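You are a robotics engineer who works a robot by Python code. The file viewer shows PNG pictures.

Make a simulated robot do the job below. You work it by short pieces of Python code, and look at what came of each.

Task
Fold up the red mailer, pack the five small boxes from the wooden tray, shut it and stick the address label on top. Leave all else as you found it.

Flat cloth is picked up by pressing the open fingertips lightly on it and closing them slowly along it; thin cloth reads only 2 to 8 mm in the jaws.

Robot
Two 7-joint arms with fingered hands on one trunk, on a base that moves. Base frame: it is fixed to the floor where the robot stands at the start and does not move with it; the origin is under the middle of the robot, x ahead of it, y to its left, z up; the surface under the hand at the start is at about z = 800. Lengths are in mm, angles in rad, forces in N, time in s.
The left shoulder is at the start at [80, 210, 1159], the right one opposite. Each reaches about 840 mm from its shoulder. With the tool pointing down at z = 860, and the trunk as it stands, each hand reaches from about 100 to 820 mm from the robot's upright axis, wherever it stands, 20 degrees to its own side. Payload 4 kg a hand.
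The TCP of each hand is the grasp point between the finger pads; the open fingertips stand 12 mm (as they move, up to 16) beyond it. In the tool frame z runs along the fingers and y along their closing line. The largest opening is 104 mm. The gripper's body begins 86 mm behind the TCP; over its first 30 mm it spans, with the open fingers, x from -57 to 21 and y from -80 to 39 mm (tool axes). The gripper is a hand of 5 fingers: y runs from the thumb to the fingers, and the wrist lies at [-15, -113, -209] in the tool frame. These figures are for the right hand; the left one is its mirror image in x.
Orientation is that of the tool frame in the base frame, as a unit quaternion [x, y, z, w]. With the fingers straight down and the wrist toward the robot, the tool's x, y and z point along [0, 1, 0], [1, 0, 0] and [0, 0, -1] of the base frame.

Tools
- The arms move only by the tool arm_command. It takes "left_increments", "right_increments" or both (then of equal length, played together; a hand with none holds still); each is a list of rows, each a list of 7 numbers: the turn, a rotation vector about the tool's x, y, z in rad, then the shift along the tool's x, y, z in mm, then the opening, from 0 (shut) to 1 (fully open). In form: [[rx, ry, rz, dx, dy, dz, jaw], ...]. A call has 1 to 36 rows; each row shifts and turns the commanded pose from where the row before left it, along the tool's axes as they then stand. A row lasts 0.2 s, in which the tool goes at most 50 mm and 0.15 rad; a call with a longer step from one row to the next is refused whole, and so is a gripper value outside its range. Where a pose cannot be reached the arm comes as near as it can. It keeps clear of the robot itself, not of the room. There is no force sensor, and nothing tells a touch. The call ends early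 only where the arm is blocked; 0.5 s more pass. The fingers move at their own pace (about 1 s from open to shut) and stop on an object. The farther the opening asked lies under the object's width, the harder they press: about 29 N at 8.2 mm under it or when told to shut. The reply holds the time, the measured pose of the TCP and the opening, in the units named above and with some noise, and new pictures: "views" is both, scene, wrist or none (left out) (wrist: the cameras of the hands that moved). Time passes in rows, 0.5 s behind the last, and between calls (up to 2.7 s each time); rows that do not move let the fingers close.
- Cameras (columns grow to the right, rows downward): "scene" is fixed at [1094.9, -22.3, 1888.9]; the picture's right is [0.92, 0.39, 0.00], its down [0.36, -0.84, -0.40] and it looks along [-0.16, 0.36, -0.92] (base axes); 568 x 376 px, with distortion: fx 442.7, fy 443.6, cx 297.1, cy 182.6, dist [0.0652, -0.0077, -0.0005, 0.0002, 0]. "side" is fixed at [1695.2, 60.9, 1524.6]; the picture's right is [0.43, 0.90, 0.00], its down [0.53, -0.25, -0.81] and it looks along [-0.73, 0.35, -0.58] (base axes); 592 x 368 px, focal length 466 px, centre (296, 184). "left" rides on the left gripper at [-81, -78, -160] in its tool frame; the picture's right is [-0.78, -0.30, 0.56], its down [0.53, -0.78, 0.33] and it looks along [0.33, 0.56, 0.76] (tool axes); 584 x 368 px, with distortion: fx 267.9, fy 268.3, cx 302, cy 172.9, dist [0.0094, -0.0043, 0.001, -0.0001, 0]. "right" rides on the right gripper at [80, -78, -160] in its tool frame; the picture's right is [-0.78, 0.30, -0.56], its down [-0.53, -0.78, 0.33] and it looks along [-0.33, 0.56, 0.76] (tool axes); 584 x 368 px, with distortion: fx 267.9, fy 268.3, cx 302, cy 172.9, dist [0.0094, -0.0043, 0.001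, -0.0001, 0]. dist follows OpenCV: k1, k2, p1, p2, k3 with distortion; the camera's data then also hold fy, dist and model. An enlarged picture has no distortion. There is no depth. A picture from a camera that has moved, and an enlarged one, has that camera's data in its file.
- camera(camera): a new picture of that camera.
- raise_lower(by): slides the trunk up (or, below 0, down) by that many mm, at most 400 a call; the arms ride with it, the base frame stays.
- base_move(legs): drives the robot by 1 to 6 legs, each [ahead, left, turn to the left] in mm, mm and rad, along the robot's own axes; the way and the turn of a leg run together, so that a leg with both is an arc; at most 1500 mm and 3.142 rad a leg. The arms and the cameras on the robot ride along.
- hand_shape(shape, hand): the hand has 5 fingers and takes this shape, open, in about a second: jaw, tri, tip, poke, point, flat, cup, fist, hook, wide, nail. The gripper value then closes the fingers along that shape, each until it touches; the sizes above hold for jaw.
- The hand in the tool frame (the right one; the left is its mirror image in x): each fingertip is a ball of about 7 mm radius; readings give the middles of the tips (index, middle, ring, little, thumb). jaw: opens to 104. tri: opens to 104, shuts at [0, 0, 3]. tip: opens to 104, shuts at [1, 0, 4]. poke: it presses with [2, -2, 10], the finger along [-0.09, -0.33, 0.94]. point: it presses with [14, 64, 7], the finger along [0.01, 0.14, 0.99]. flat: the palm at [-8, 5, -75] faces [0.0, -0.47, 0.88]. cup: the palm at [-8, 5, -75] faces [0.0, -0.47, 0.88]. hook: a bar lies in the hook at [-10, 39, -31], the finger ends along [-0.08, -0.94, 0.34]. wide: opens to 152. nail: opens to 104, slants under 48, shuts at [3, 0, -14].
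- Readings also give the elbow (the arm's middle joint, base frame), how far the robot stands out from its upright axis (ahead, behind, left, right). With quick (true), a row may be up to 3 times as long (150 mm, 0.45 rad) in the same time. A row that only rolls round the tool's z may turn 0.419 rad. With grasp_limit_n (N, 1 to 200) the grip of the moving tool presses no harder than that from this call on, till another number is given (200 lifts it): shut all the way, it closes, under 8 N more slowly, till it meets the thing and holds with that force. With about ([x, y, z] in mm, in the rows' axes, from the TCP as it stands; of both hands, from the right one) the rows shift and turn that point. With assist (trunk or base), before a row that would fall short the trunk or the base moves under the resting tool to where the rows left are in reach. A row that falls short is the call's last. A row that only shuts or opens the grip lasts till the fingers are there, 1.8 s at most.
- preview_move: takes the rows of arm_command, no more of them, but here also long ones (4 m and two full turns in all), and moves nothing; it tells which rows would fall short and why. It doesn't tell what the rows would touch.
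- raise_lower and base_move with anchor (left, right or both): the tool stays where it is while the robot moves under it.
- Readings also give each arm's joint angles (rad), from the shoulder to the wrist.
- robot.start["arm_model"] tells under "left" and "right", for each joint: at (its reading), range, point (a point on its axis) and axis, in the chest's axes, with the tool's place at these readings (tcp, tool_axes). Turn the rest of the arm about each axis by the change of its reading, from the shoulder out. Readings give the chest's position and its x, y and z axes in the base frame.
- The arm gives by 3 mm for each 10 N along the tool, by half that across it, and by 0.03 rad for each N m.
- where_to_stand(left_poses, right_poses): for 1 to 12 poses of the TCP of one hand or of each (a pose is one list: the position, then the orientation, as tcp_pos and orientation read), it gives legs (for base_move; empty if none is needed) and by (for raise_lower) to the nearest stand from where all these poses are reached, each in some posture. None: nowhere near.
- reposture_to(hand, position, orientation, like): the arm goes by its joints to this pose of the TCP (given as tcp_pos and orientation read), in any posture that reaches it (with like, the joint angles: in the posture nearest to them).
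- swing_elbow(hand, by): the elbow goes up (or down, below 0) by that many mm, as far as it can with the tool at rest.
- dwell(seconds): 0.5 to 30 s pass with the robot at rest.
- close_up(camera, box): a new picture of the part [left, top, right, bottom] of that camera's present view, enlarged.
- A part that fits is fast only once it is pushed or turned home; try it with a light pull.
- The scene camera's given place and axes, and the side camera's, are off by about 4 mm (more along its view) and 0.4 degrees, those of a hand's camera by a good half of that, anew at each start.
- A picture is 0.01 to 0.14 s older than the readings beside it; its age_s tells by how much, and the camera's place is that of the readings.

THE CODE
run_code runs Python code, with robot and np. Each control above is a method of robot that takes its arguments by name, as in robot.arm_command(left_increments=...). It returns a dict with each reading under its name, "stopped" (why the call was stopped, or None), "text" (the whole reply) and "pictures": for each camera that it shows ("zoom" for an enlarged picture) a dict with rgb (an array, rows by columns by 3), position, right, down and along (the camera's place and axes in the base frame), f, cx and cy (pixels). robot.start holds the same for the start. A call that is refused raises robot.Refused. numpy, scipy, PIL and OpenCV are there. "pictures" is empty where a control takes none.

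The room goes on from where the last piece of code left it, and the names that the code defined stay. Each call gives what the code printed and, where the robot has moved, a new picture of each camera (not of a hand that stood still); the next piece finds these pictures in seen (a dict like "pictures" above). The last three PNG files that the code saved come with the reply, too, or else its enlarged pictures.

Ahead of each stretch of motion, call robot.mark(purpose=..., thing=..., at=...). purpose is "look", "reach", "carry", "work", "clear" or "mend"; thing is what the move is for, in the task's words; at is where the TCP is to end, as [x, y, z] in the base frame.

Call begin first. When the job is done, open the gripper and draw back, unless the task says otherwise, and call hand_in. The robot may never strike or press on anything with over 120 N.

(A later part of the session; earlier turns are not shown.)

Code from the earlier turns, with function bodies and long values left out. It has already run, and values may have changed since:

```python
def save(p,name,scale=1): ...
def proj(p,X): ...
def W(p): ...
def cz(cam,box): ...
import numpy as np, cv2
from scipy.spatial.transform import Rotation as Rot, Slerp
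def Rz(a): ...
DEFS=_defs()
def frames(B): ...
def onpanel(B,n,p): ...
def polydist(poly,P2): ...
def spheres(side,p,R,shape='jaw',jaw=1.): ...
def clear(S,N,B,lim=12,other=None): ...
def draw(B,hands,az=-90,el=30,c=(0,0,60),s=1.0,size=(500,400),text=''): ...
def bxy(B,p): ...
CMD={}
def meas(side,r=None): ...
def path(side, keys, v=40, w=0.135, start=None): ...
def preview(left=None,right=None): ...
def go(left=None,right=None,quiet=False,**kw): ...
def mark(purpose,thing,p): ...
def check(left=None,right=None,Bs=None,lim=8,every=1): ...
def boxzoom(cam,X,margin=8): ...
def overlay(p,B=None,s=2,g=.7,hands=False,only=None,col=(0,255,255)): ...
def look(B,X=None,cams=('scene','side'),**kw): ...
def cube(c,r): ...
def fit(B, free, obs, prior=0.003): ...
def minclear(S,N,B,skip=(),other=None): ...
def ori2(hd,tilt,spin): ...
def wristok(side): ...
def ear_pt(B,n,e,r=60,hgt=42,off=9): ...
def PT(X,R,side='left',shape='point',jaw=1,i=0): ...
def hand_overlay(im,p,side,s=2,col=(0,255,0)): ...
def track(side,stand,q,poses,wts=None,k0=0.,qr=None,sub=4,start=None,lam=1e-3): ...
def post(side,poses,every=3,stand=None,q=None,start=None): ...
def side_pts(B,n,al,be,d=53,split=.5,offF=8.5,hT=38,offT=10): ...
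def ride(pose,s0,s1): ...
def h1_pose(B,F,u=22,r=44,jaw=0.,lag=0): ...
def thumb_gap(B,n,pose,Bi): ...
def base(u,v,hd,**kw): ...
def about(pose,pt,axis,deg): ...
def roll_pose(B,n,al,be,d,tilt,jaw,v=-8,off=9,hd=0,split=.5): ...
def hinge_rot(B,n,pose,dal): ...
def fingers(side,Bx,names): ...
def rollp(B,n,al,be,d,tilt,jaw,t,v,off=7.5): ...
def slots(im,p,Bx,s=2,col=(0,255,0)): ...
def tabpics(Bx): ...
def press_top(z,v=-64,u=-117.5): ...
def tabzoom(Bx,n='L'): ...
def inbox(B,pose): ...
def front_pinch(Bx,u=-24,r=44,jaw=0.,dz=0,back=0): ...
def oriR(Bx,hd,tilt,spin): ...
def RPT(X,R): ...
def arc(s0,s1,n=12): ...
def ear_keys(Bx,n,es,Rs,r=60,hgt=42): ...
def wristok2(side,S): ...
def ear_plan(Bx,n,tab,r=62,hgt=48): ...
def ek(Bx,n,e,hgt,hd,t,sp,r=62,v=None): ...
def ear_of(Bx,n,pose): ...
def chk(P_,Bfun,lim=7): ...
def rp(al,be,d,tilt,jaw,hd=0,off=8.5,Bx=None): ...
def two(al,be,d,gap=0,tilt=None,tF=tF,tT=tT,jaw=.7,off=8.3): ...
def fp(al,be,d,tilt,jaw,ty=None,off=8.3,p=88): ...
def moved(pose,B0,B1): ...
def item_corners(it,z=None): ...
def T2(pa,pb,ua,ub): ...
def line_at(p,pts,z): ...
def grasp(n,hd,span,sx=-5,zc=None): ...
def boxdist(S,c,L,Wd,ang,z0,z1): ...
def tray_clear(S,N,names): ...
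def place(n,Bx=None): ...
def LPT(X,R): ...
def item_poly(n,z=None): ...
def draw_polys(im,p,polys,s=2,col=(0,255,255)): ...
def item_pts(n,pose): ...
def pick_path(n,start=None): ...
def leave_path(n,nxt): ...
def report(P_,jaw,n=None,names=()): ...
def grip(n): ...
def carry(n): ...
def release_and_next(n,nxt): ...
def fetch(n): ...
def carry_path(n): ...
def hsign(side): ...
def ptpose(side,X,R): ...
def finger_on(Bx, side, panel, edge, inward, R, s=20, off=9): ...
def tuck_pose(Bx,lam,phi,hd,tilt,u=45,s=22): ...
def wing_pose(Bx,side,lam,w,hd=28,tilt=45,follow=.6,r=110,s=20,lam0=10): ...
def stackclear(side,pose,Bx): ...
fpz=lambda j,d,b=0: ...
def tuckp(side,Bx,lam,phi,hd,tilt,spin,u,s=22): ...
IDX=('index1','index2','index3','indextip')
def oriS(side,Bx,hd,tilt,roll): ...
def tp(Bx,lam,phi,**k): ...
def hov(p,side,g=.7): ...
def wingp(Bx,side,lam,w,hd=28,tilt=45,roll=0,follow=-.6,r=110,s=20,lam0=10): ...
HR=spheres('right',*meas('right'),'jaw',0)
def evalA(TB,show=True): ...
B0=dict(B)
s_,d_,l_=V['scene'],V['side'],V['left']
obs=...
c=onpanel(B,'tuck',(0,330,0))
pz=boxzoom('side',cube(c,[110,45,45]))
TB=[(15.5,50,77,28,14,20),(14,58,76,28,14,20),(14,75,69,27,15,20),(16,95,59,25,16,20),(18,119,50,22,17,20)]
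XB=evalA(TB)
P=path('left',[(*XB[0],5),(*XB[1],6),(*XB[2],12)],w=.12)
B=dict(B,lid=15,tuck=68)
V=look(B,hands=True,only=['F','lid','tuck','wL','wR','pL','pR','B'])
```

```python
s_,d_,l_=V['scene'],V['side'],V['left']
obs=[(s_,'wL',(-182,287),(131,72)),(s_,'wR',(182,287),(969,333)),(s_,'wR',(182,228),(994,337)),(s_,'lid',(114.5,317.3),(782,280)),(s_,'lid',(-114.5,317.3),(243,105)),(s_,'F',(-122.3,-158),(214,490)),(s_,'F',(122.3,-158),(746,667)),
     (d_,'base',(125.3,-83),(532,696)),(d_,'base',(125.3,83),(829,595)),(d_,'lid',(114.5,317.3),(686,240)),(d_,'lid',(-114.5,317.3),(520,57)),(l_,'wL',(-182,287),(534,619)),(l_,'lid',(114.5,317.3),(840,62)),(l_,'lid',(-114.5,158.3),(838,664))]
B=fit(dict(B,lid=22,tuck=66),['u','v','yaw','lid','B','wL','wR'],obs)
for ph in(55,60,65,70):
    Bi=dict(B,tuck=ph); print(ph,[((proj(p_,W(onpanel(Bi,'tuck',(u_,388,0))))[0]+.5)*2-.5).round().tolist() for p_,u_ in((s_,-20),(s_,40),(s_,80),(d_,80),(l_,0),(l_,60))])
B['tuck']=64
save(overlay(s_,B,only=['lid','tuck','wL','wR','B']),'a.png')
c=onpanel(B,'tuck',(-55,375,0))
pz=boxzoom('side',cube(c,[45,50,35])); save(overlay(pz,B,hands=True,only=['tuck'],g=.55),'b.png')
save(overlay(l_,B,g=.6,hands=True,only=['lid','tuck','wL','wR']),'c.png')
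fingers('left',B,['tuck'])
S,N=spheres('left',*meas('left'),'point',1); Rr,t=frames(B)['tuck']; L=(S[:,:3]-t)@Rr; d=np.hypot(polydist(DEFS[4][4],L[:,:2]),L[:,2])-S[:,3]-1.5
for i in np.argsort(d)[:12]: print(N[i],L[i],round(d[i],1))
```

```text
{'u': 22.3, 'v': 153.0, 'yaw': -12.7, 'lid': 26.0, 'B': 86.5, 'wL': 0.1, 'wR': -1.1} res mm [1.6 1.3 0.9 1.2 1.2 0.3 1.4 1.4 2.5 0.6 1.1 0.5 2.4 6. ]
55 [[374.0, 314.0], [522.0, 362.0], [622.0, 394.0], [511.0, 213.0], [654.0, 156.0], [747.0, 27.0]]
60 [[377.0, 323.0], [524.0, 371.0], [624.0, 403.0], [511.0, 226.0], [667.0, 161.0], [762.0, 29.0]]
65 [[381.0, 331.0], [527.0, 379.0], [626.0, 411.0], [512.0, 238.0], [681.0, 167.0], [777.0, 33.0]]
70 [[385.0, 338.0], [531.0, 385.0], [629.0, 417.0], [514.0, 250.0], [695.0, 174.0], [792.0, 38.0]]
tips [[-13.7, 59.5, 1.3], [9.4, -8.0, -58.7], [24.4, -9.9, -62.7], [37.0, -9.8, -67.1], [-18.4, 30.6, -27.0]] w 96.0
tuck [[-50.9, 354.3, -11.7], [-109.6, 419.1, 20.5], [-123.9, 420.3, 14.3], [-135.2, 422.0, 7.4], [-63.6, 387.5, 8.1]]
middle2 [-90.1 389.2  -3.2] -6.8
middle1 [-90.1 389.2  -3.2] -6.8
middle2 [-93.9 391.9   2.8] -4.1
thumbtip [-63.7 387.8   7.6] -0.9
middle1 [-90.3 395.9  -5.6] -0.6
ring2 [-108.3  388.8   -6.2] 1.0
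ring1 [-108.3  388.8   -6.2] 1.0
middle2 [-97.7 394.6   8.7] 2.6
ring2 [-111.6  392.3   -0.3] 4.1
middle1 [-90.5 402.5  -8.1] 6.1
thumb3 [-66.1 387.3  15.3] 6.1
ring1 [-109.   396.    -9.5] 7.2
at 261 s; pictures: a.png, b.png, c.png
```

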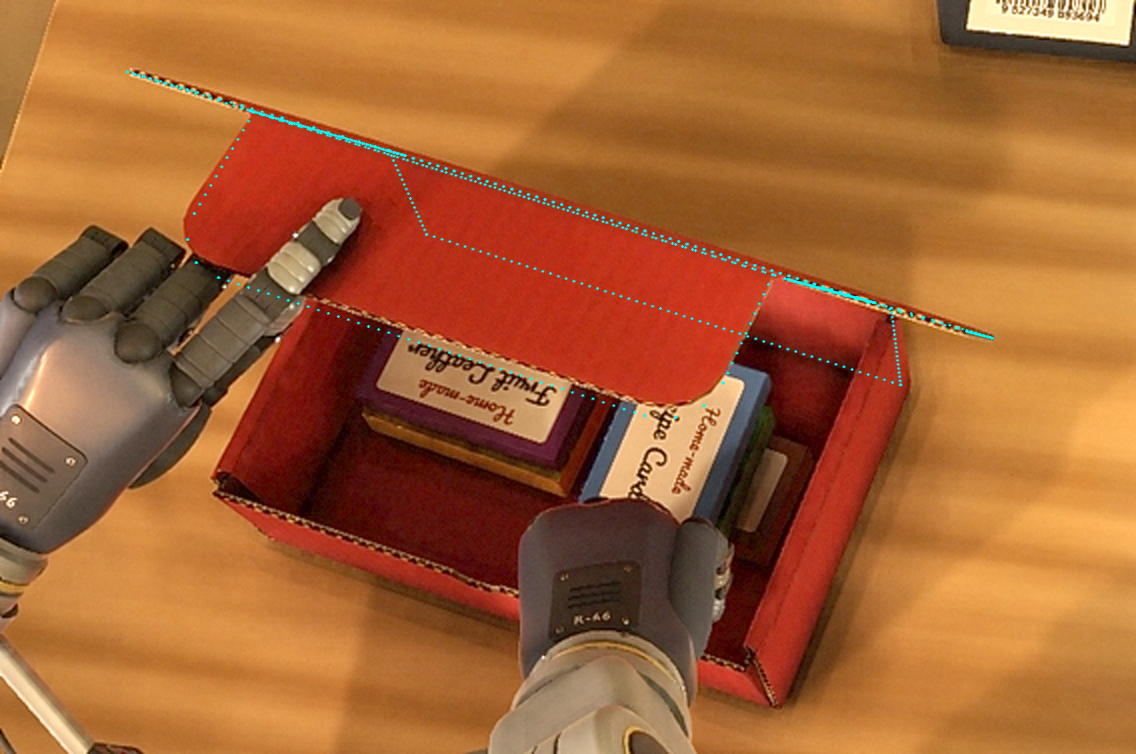

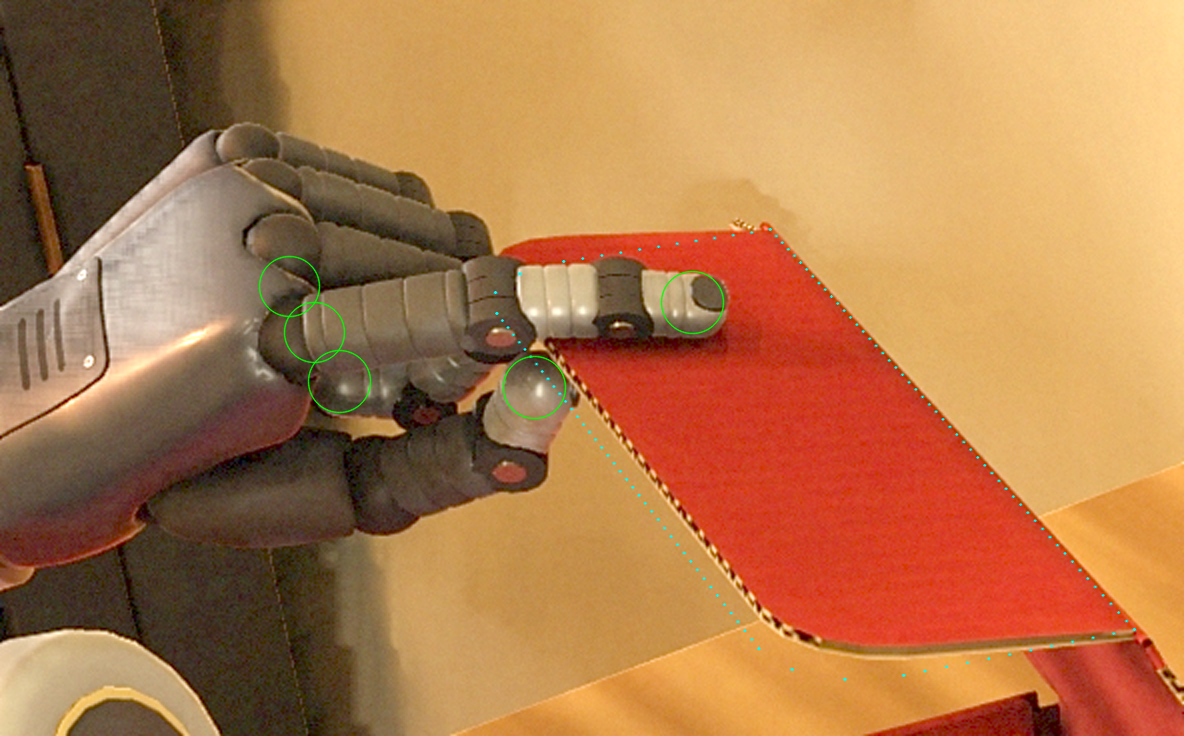

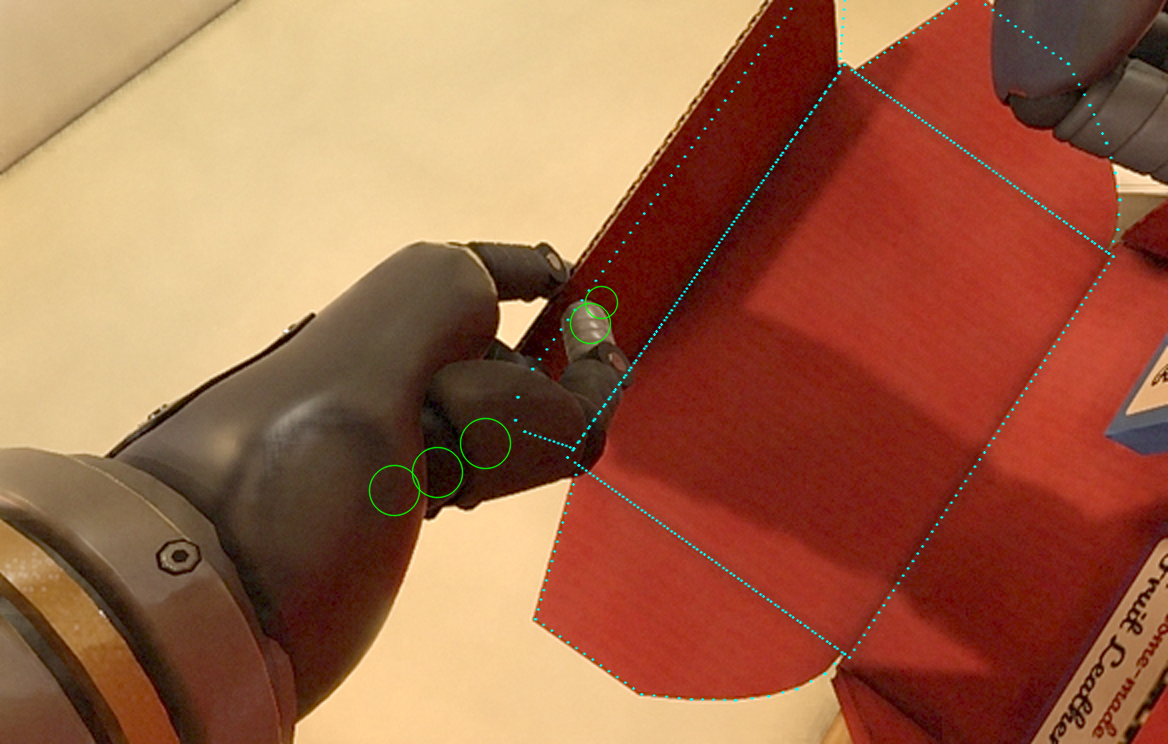

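```python
B['tuck']=57; Bf=dict(B)
def ridepanel(pose,n,Ba,Bb):
    Ra,ta=frames(Ba)[n]; Rb,tb=frames(Bb)[n]; Q=Rb@Ra.T; return (Q@(pose[0]-ta)+tb,Q@pose[1],pose[2])
c0=CMD['left']; XF=[]
for lam,phi in((22,70),(16,85),(11,98),(8,110)):
    Bi=dict(Bf,lid=lam,tuck=phi,B=86); x=ridepanel(c0,'tuck',Bf,Bi); XF.append(x)
    S,N=spheres('left',x[0],x[1],'point',1); c=clear(S,N,Bi,45,HR); c.pop('tuck',None)
    print(lam,phi,x[0],(x[1]@[-.01,.14,.99]).round(2),c)
P=path('left',XF,v=20,w=.1); q=post('left',P,every=2); preview(P)
H=[spheres('left',x[0],x[1],'point',1),HR]
save(np.hstack([draw(Bi,H,az=-13,el=0,c=(0,60,140),s=1,size=(560,440)),draw(Bi,H,az=-103,el=89,c=(-30,60,180),s=.9,size=(560,440))]),'a.png')
```

```text
22 70 [-69.7 170.2 192. ] [ 0.4  0.9 -0.1] {'lid': (30.1, 'indextip')}
16 85 [-64.8 192.1 190.4] [0.4 0.9 0.1] {'F': (44.6, 'wrist'), 'lid': (30.1, 'indextip')}
11 98 [-60.4 211.7 188.3] [0.4 0.9 0.2] {'base': (36.4, 'cam'), 'F': (10.5, 'cam'), 'lid': (30.1, 'indextip'), 'eFL': (16.8, 'wrist'), 'sL': (14.6, 'wrist'), 'pL': (16.3, 'wrist'), 'iL': (20.2, 'wrist'), 'table': (24.5, 'cam')}
8 110 [-56.8 227.4 185.2] [0.4 0.8 0.4] {'base': (-5.0, 'cam'), 'F': (-24.1, 'cam'), 'lid': (30.0, 'indextip'), 'eFL': (-6.1, 'cam'), 'eBL': (41.5, 'thumb1'), 'sL': (-4.7, 'wrist'), 'pL': (-4.7, 'wrist'), 'iL': (0.7, 'cam'), 'table': (-2.0, 'cam'), 'apron': (26.0, 'cam')}
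  left 0 [0.26, 0.27, 0.08, 1.54, 1.78, -0.93, -2.04] elbow [-109. -301.   63.] wrist [-205.  -31.  153.] err 0.0
  left 2 [0.19, 0.34, 0.12, 1.33, 2.06, -0.99, -2.39] elbow [-107. -281.   67.] wrist [-197.    1.  115.] err 0.0
  left 4 [0.12, 0.45, 0.18, 1.05, 2.25, -1.15, -2.7] elbow [-105. -247.   79.] wrist [-188.   42.   78.] err 0.0
  left 6 [0.1, 0.61, 0.22, 0.71, 2.36, -1.39, -2.95] elbow [-105. -205.  100.] wrist [-180.   80.   43.] err 0.0
7 rows: every row is in reach
at 261 s; pictures: scene, side, a.png
```

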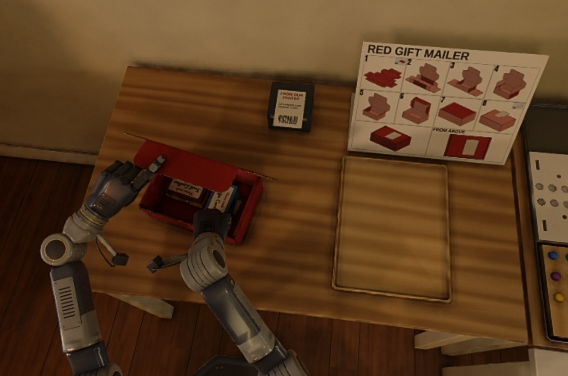

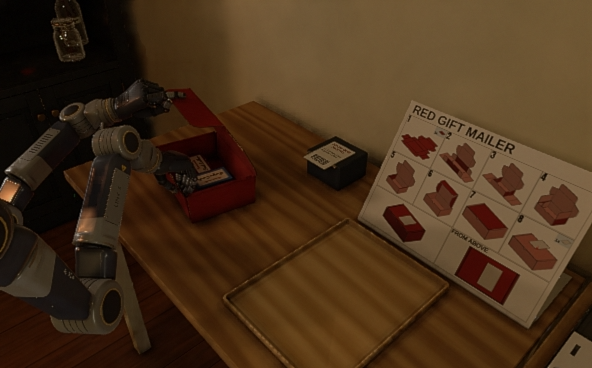

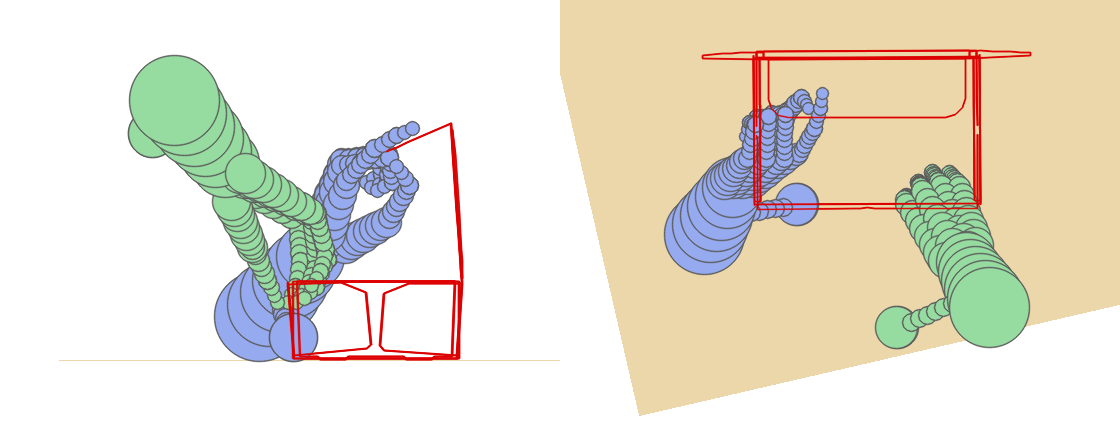

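```python
XF=[]
for lam,phi in((21,68),(15,80),(9,90),(3,99)):
    Bi=dict(Bf,lid=lam,tuck=phi,B=86); x=ridepanel(c0,'tuck',Bf,Bi); XF.append(x)
    S,N=spheres('left',x[0],x[1],'point',1); c=clear(S,N,Bi,45,HR); c.pop('tuck',None)
    print(lam,phi,x[0],(x[1]@[-.01,.14,.99]).round(2),c)
PF=path('left',XF,v=16,w=.08); post('left',PF,every=2); preview(PF)
```

```text
21 68 [-69.6 170.9 195.1] [ 0.4  0.9 -0.1] {'lid': (30.1, 'indextip')}
15 80 [-65.1 190.5 194.8] [ 0.4  0.9 -0. ] {'lid': (30.1, 'indextip')}
9 90 [-60.9 209.4 194.5] [0.4 0.9 0.1] {'F': (32.7, 'cam'), 'lid': (30.1, 'indextip')}
3 99 [-56.7 227.8 193.2] [0.4 0.9 0.1] {'F': (7.5, 'cam'), 'lid': (30.1, 'indextip'), 'eFL': (28.2, 'cam'), 'sL': (28.0, 'wrist'), 'pL': (29.5, 'wrist'), 'iL': (32.9, 'cam')}
  left 0 [0.26, 0.29, 0.07, 1.53, 1.77, -0.92, -2.02] elbow [-110. -296.   64.] wrist [-204.  -26.  157.] err 0.0
  left 2 [0.18, 0.37, 0.11, 1.32, 2.01, -0.96, -2.34] elbow [-109. -272.   70.] wrist [-195.   11.  125.] err 0.0
  left 4 [0.13, 0.48, 0.15, 1.1, 2.14, -1.03, -2.56] elbow [-107. -240.   82.] wrist [-187.   49.  104.] err 0.0
5 rows: every row is in reach
at 261 s; pictures: scene, side
```

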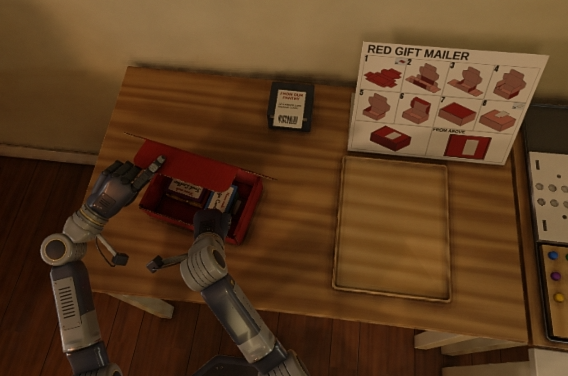

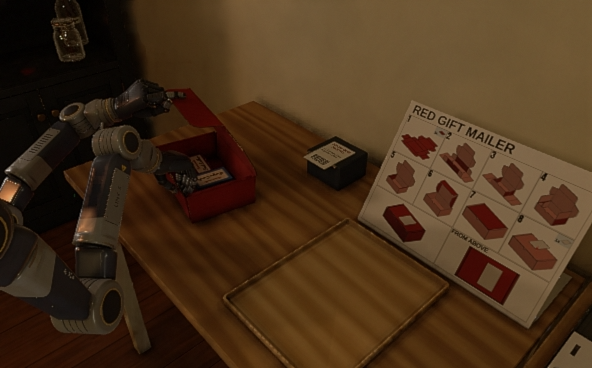

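```python
XF=[]
for lam,phi in((23.5,68),(20.5,79),(17.5,89)):
    Bi=dict(Bf,lid=lam,tuck=phi,B=86); x=ridepanel(c0,'tuck',Bf,Bi); XF.append(x)
    S,N=spheres('left',x[0],x[1],'point',1); c=clear(S,N,Bi,55,HR); c.pop('tuck',None)
    print(lam,phi,x[0],(x[1]@[-.01,.14,.99]).round(2),c)
PF=path('left',XF,v=16,w=.085); post('left',PF,every=2); preview(PF)
```

```text
23.5 68 [-70.7 166.  191.1] [ 0.4  0.9 -0.1] {'lid': (30.1, 'indextip')}
20.5 79 [-67.7 179.2 188.2] [0.4 0.9 0.1] {'F': (51.1, 'thumb1'), 'lid': (30.1, 'indextip'), 'eFL': (53.1, 'thumb1'), 'sL': (51.2, 'thumb1'), 'pL': (51.9, 'thumb1'), 'iL': (52.0, 'thumb1'), 'table': (52.9, 'cam')}
17.5 89 [-64.7 192.4 186.3] [0.4 0.9 0.2] {'F': (28.5, 'wrist'), 'lid': (30.1, 'indextip'), 'eFL': (29.9, 'wrist'), 'sL': (29.2, 'wrist'), 'pL': (31.2, 'wrist'), 'iL': (33.8, 'wrist'), 'table': (29.7, 'cam')}
  left 0 [0.26, 0.27, 0.08, 1.55, 1.77, -0.93, -2.02] elbow [-108. -303.   62.] wrist [-205.  -33.  154.] err 0.0
  left 2 [0.2, 0.3, 0.12, 1.37, 2.03, -0.99, -2.36] elbow [-106. -291.   65.] wrist [-200.  -10.  116.] err 0.0
  left 4 [0.14, 0.39, 0.16, 1.15, 2.23, -1.12, -2.64] elbow [-105. -266.   72.] wrist [-193.   21.   81.] err 0.0
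5 rows: every row is in reach
at 261 s; pictures: scene, side
```

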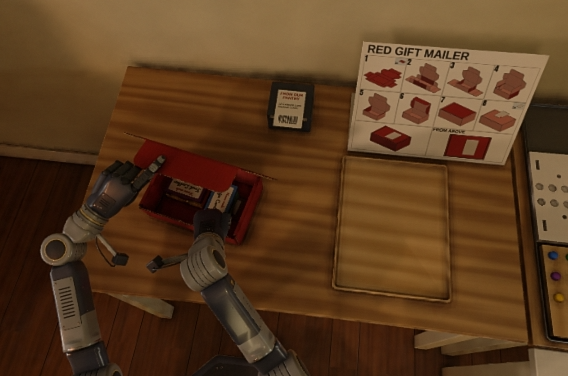

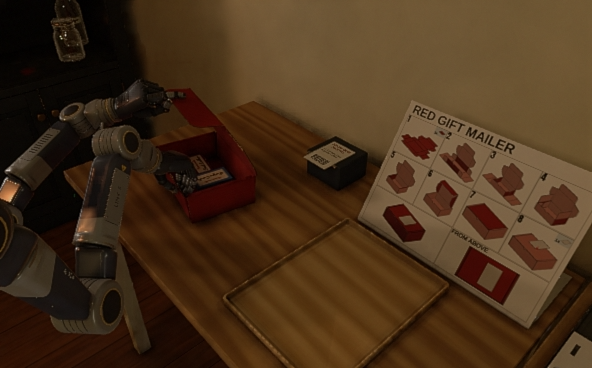

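```python
XF=[ridepanel(c0,'tuck',Bf,dict(Bf,lid=l,tuck=f_,B=86)) for l,f_ in((23.5,68),(20.5,78),(17.5,87))]
PF=path('left',XF,v=16,w=.085)
mark('work','red mailer tuck flap',PF[-1][0]); go(PF)
B=dict(Bf,lid=17.5,tuck=87,B=86)
V=look(B,hands=True,only=['F','lid','tuck','wL','wR','pL','pR','B'])
V['left']=cz('left',[0,0,583,367]); save(overlay(V['left'],B,g=.6,hands=True,only=['lid','tuck','wL','wR']),'c.png')
fingers('left',B,['tuck'])
```

```text
left at [-64.4 188.3 186.9] off [ 0.7 -2.5 -0.5] rot 0.018 w 96.0 q [0.15, 0.36, 0.16, 1.2, 2.2, -1.09, -2.58] elbow [-101.1 -274.3   72.9]
right at [63.4 50.3 61.2] off [ 1.4 -1.6  2.6] rot 0.01 w 3.1 q [-0.43, 0.48, -0.28, 1.66, -0.19, -1.47, 0.43] elbow [ 282.9 -250.6   84.8]
clock 262.9 stand [ 114.2 -438.6   90.1   -0.7]
tips [[-14.0, 61.0, -0.4], [10.1, -7.1, -56.4], [24.4, -9.9, -62.7], [37.0, -9.8, -67.1], [-18.4, 30.6, -27.0]] w 96.0
tuck [[-50.5, 356.6, -7.5], [-109.1, 414.2, 32.5], [-123.4, 418.7, 27.3], [-134.7, 421.2, 20.6], [-63.6, 386.0, 17.3]]
at 263 s; pictures: scene, left, side, a.png, b.png, c.png
```

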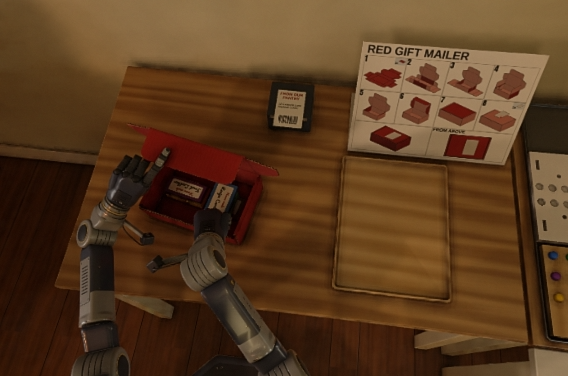

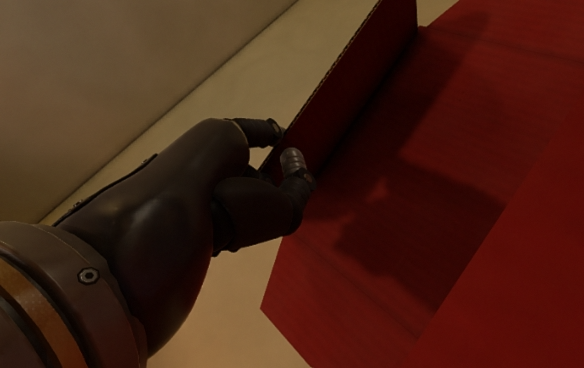

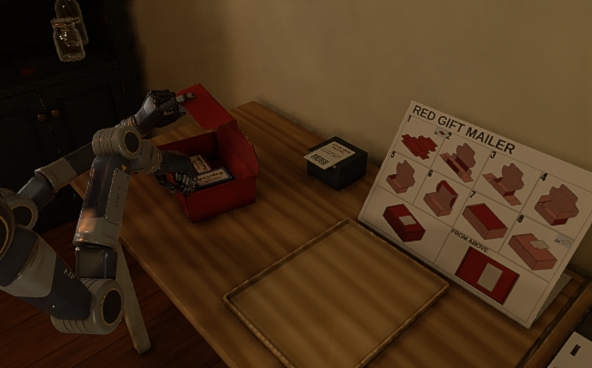

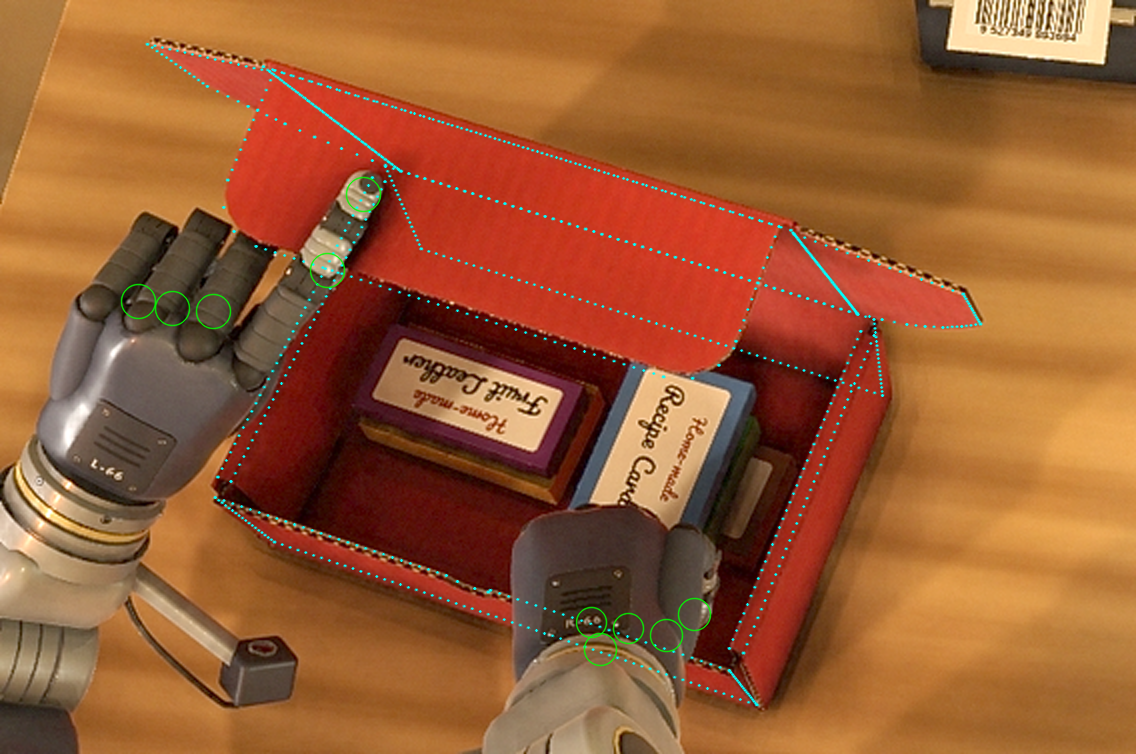

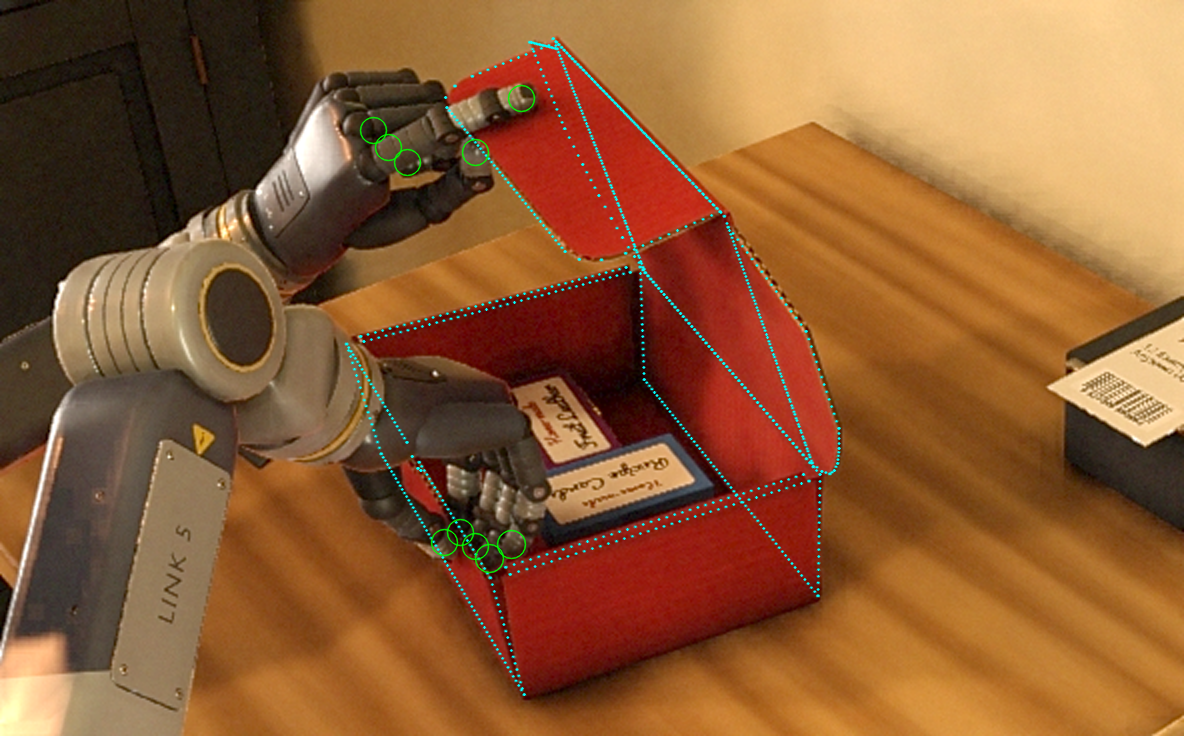

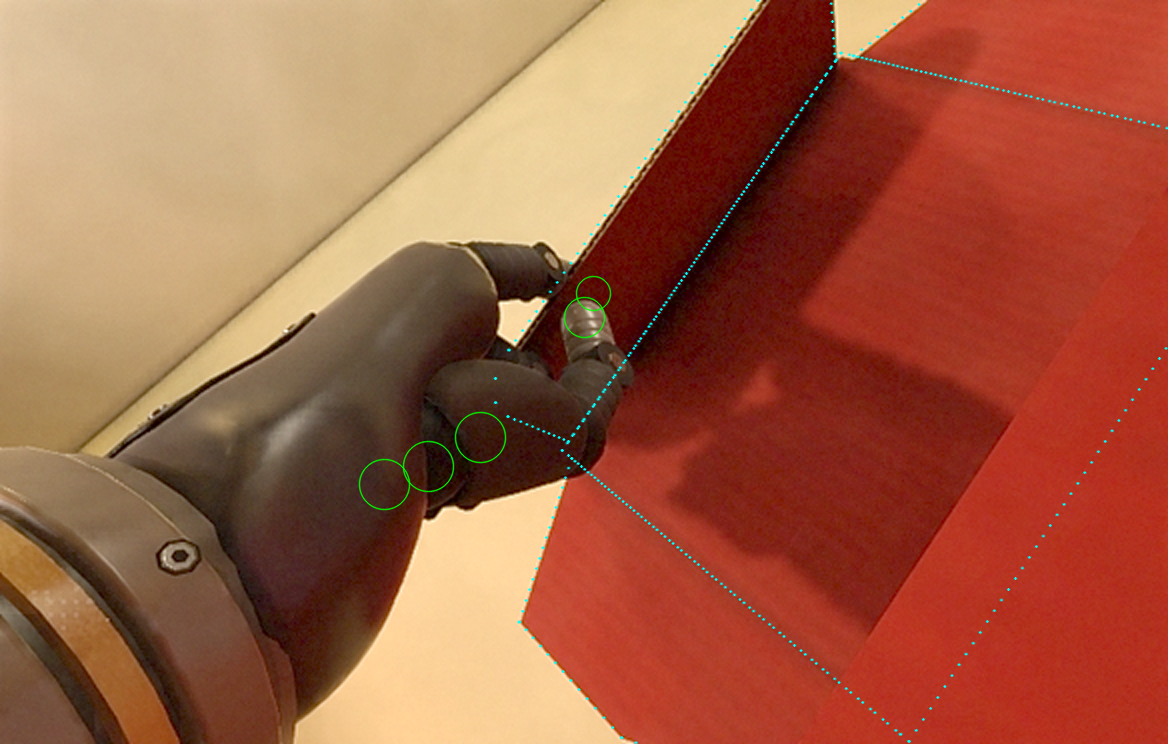

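```python
Bf2=dict(B,lid=17,tuck=86); c1=CMD['left']
def pull(pose,Bi,d,up=0):
    Rr,t=frames(Bi)['tuck']; return (pose[0]+Rr[:,1]*d-Rr[:,2]*up,pose[1],pose[2])
E1=dict(Bf2,lid=18,tuck=72); E2=dict(Bf2,lid=18,tuck=56); E3=dict(Bf2,lid=16,tuck=46)
Br=dict(Bf2,lid=14,tuck=44)
WA=dict(hd=28,tilt=45,roll=0,follow=-.6,r=92,s=20,lam0=14)
def wp(Bx,side,lam,w,**k):
    x,Bi=wingp(Bx,side,lam,w,**dict(WA,**k)); o='wR' if side=='left' else 'wL'; Bi[o]=Bx[o]; return x,Bi
Q=Rz(B['yaw']); w0,_=wp(Br,'left',14,0); sbw=(w0[0]+Q@[-24,-10,3],w0[1],1.)
k3=pull(ridepanel(c1,'tuck',Bf2,E3),E3,46,3); k3=(k3[0],ridepanel(c1,'tuck',Bf2,dict(E3,tuck=50))[1],1.)
mid=(bxy(B,[-180,-22,178]),Slerp([0,1],Rot.from_matrix([k3[1],w0[1]]))(.65).as_matrix(),1.)
K=[pull(ridepanel(c1,'tuck',Bf2,E1),E1,4),pull(ridepanel(c1,'tuck',Bf2,E2),E2,18,1),k3,mid,(*sbw,34)]
PX=path('left',K,v=42,w=.135); print(len(PX),[k[0] for k in K])
check(PX[4:],None,Br,lim=14); post('left',PX); preview(PX)
for l,w in((14,0),(22,5),(24,15),(24,40),(22,70),(20,103)):
    x,Bi=wp(Br,'left',l,w); S,N=spheres('left',x[0],x[1],'point',1); keep=[i for i,n in enumerate(N) if n not in IDX]
    print(l,w,x[0],clear(S[keep],[N[i] for i in keep],Bi,22,HR))
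```

```text
12 [array([-68.6, 175.1, 195.7]), array([-73.3, 154.4, 215.8]), array([-77.6, 135.6, 248.1]), array([-158.1,  171.3,  178. ]), array([-201.3,  250.8,  114.2])]
0 left [-75.8 138.9 241.9] {'tuck': (9.1, 'indextip')}
1 left [-87.6 138.2 241.9] {'tuck': (9.3, 'indextip')}
2 left [-118.9  149.8  216.1] {'tuck': (9.1, 'indextip')}
6 left [-194.7  224.8  129.5] {'wL': (9.4, 'indextip')}
  left 0 [0.19, 0.33, 0.12, 1.34, 2.04, -0.99, -2.37] elbow [-107. -285.   69.] wrist [-198.   -2.  117.] err 0.0
  left 3 [0.33, 0.33, 0.01, 1.69, 1.41, -0.95, -1.55] elbow [-120. -286.   69.] wrist [-207.  -41.  218.] err 0.0
  left 6 [0.45, 0.5, 0.03, 1.65, 1.24, -1.23, -1.17] elbow [-149. -246.   87.] wrist [-261.  -34.  269.] err 0.0
  left 9 [0.52, 0.7, 0.06, 1.12, 1.33, -1.31, -1.35] elbow [-181. -207.  116.] wrist [-338.   32.  211.] err 0.0
  left 11 [0.51, 0.9, 0.07, 0.68, 1.36, -1.27, -1.51] elbow [-202. -166.  158.] wrist [-362.   88.  182.] err 0.0
12 rows: every row is in reach
14 0 [-175.7  255.3  111.2] {'wL': (20.2, 'thumbtip')}
22 5 [-179.3  233.6  109.1] {'wL': (20.4, 'thumbtip')}
24 15 [-180.2  218.7  104.8] {'wL': (20.2, 'thumbtip')}
24 40 [-172.4  192.    95.9] {'wL': (20.2, 'thumbtip')}
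22 70 [-154.   171.1   91.1] {}
20 103 [-124.1  160.9   91.5] {}
at 263 s; pictures: scene, side
```

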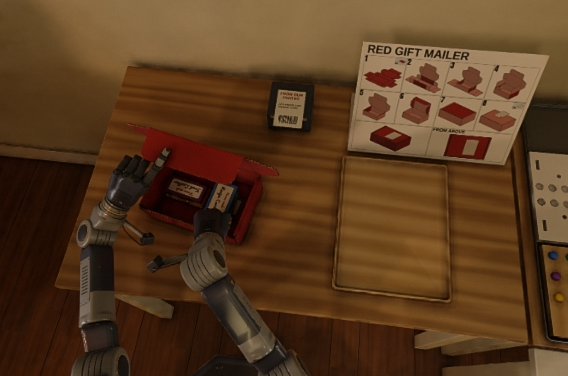

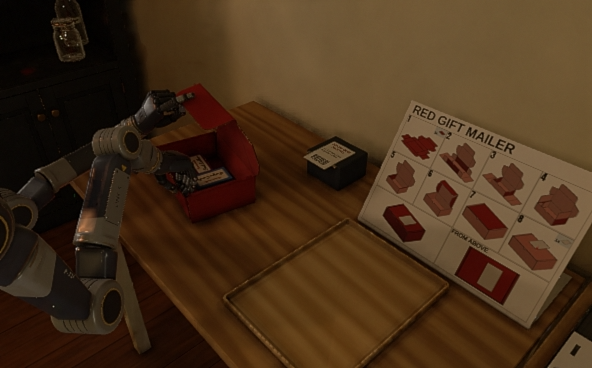

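```python
k3=pull(ridepanel(c1,'tuck',Bf2,E3),E3,56,0); k3=(k3[0]+[0,-4,-3],ridepanel(c1,'tuck',Bf2,dict(E3,tuck=50))[1],1.)
sbw=(w0[0]+Q@[-28,-14,4],w0[1],1.)
mid=(bxy(B,[-190,-38,178]),mid[1],1.)
K=[K[0],K[1],k3,mid,(*sbw,34)]; PX=path('left',K,v=42,w=.135)
check(PX[4:],None,Br,lim=14); check(PX[4:],None,dict(Br,lid=20,tuck=60),lim=8)
mark('clear','red mailer tuck flap',PX[4][0]); go(PX[:5],quiet=True)
mark('reach','red mailer left wing',sbw[0]); go(PX[5:])
B=dict(Br)
V=look(B,hands=True,only=['F','lid','tuck','wL','wR','pL','pR','B'])
V['left']=cz('left',[0,0,583,367]); save(overlay(V['left'],B,g=.6,hands=True,only=['lid','tuck','wL','wR']),'c.png')
```

```text
2 left [-131.2  136.7  214.4] {'tuck': (4.8, 'indextip')}
left at [-204.8  246.8  114.7] off [ 1.2 -1.  -0.5] rot 0.008 w 0.0 q [0.52, 0.9, 0.09, 0.7, 1.36, -1.3, -1.51] elbow [-202.4 -166.9  158.4]
right at [61.3 50.7 60. ] off [-0.7 -1.1  1.4] rot 0.004 w 3.6 q [-0.43, 0.48, -0.28, 1.67, -0.18, -1.47, 0.43] elbow [ 282.9 -250.6   84.8]
clock 266.5 stand [ 114.2 -438.6   90.1   -1. ]
at 266 s; pictures: scene, left, side, a.png, b.png, c.png
```

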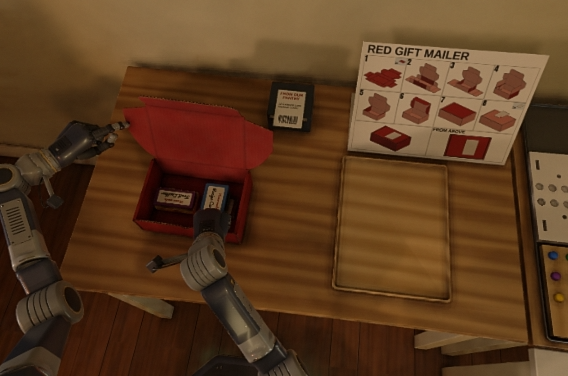

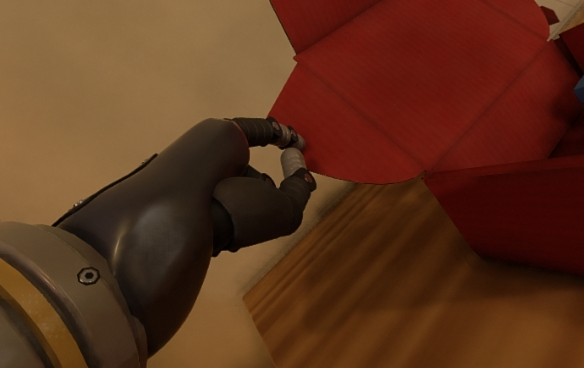

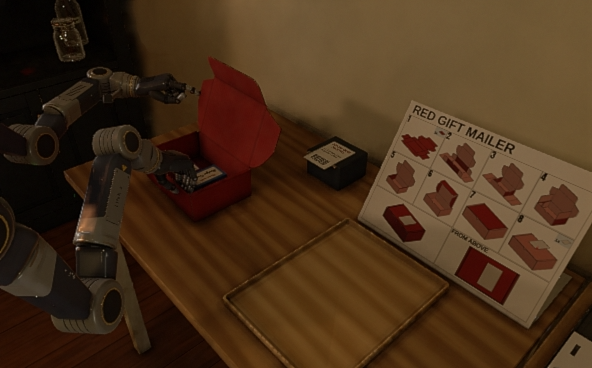

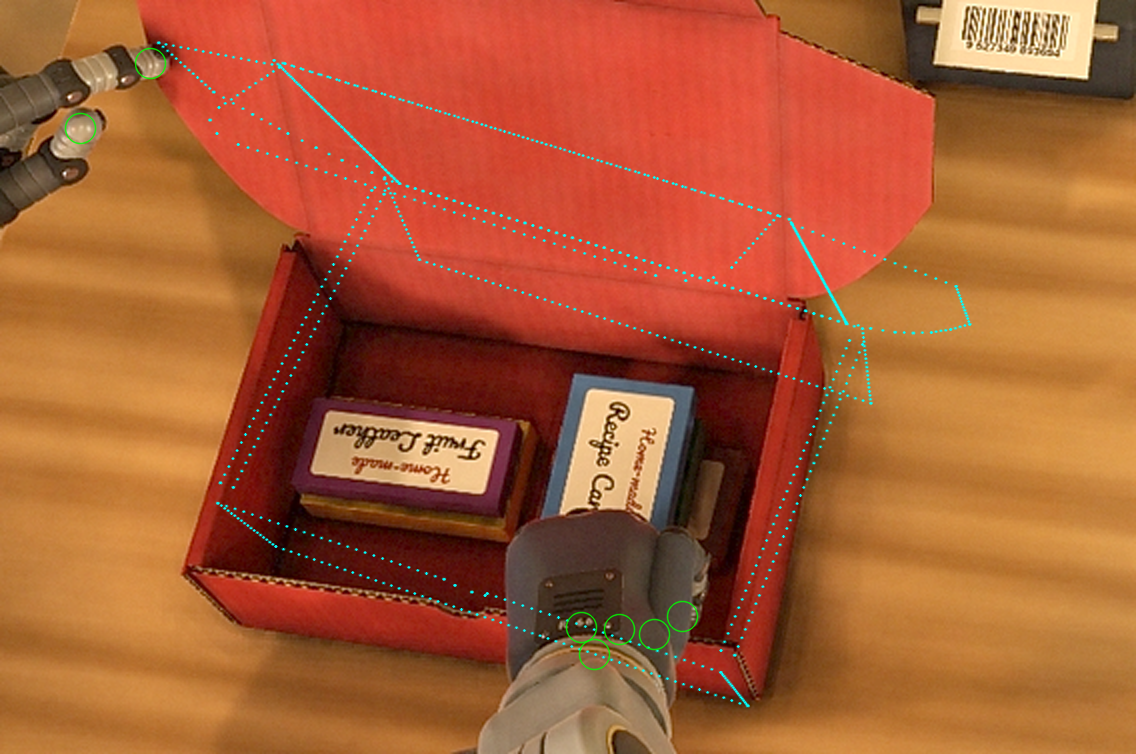

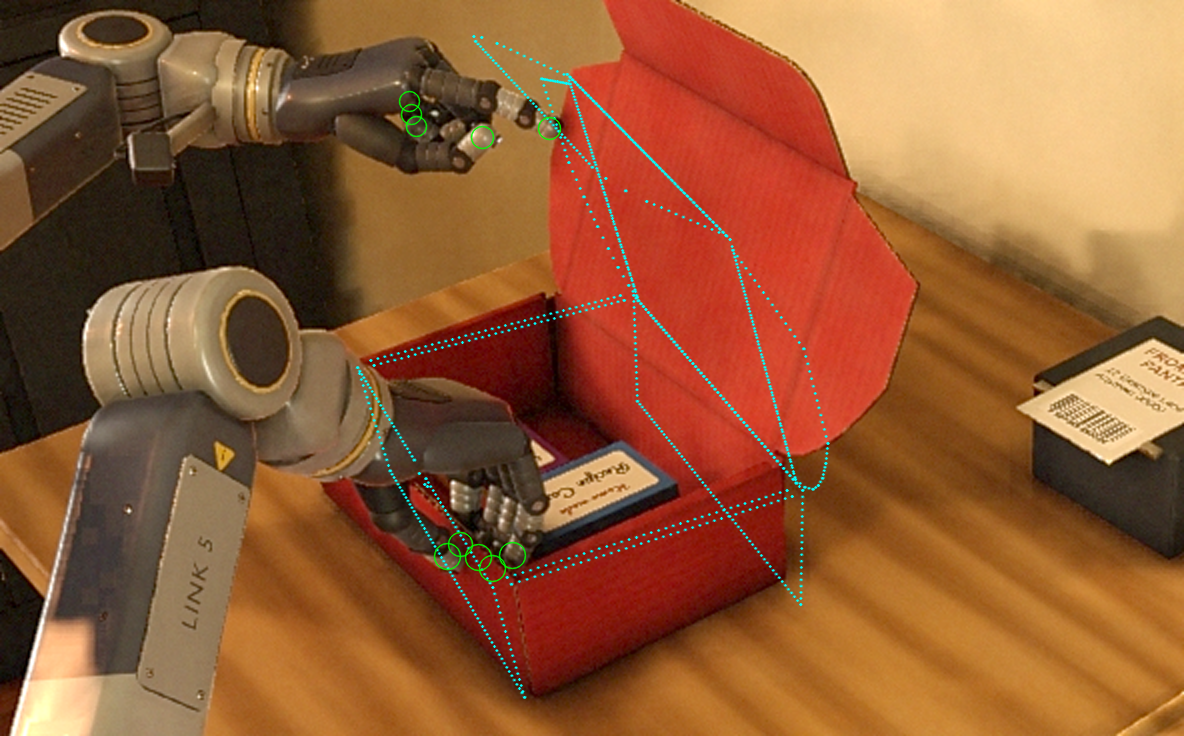

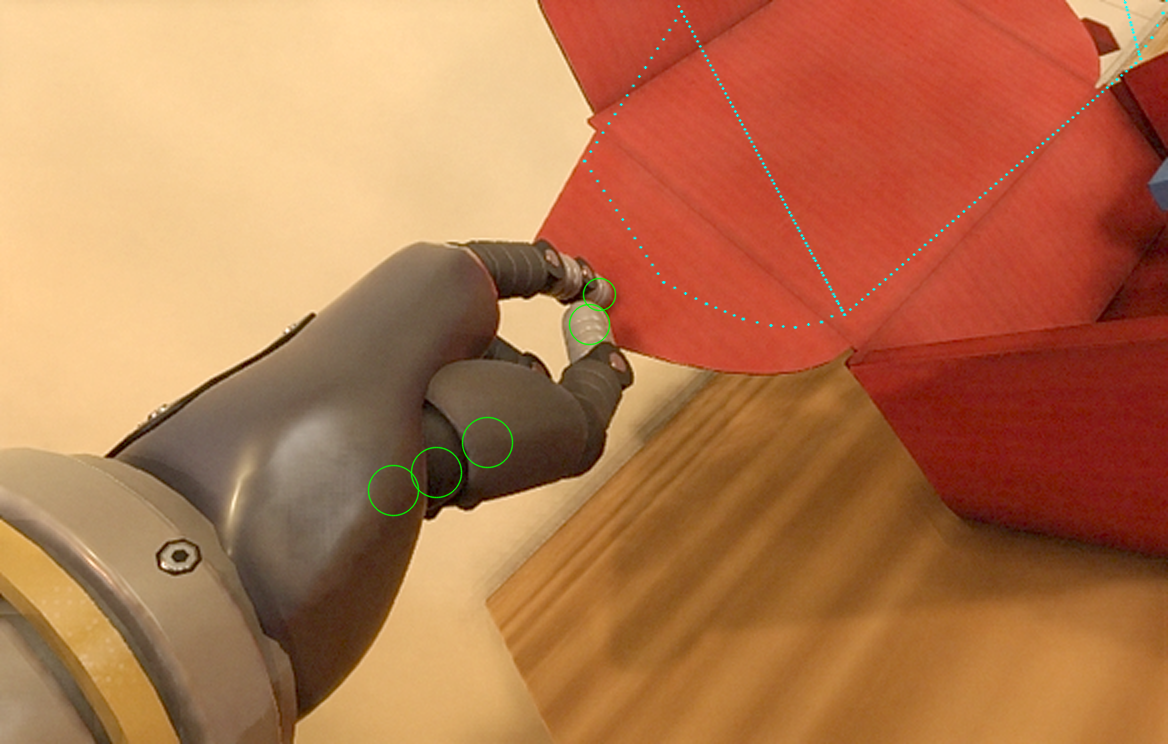

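```python
B=dict(B,u=8,v=143,yaw=-4,lid=-22,tuck=44)
V=look(B,hands=True,only=['F','lid','tuck','wL','wR','pL','pR','B'])
V['left']=cz('left',[0,0,583,367]); save(overlay(V['left'],B,g=.6,hands=True,only=['lid','tuck','wL','wR']),'c.png')
fingers('left',B,['wL']); fingers('right',B,['F'])
```

```text
tips [[-15.0, 63.1, -0.3], [9.4, -7.2, -57.2], [24.4, -9.9, -62.7], [37.0, -9.8, -67.1], [-18.4, 30.6, -27.0]] w 0.0
wL [[-180.8, 243.7, 10.3], [-254.5, 209.9, 57.2], [-270.0, 213.7, 54.1], [-281.9, 218.8, 50.9], [-203.3, 224.3, 40.2]]
tips [[6.0, 10.8, 4.1], [-11.1, 7.0, 3.2], [-26.8, 1.5, 0.1], [-41.6, 4.7, -12.9], [0.7, -3.4, -0.3]] w 3.6
F [[50.3, -136.3, 6.3], [67.8, -136.8, 8.2], [84.5, -139.4, 8.1], [97.8, -152.1, 15.9], [60.0, -140.5, -5.4]]
at 266 s; pictures: a.png, b.png, c.png
```

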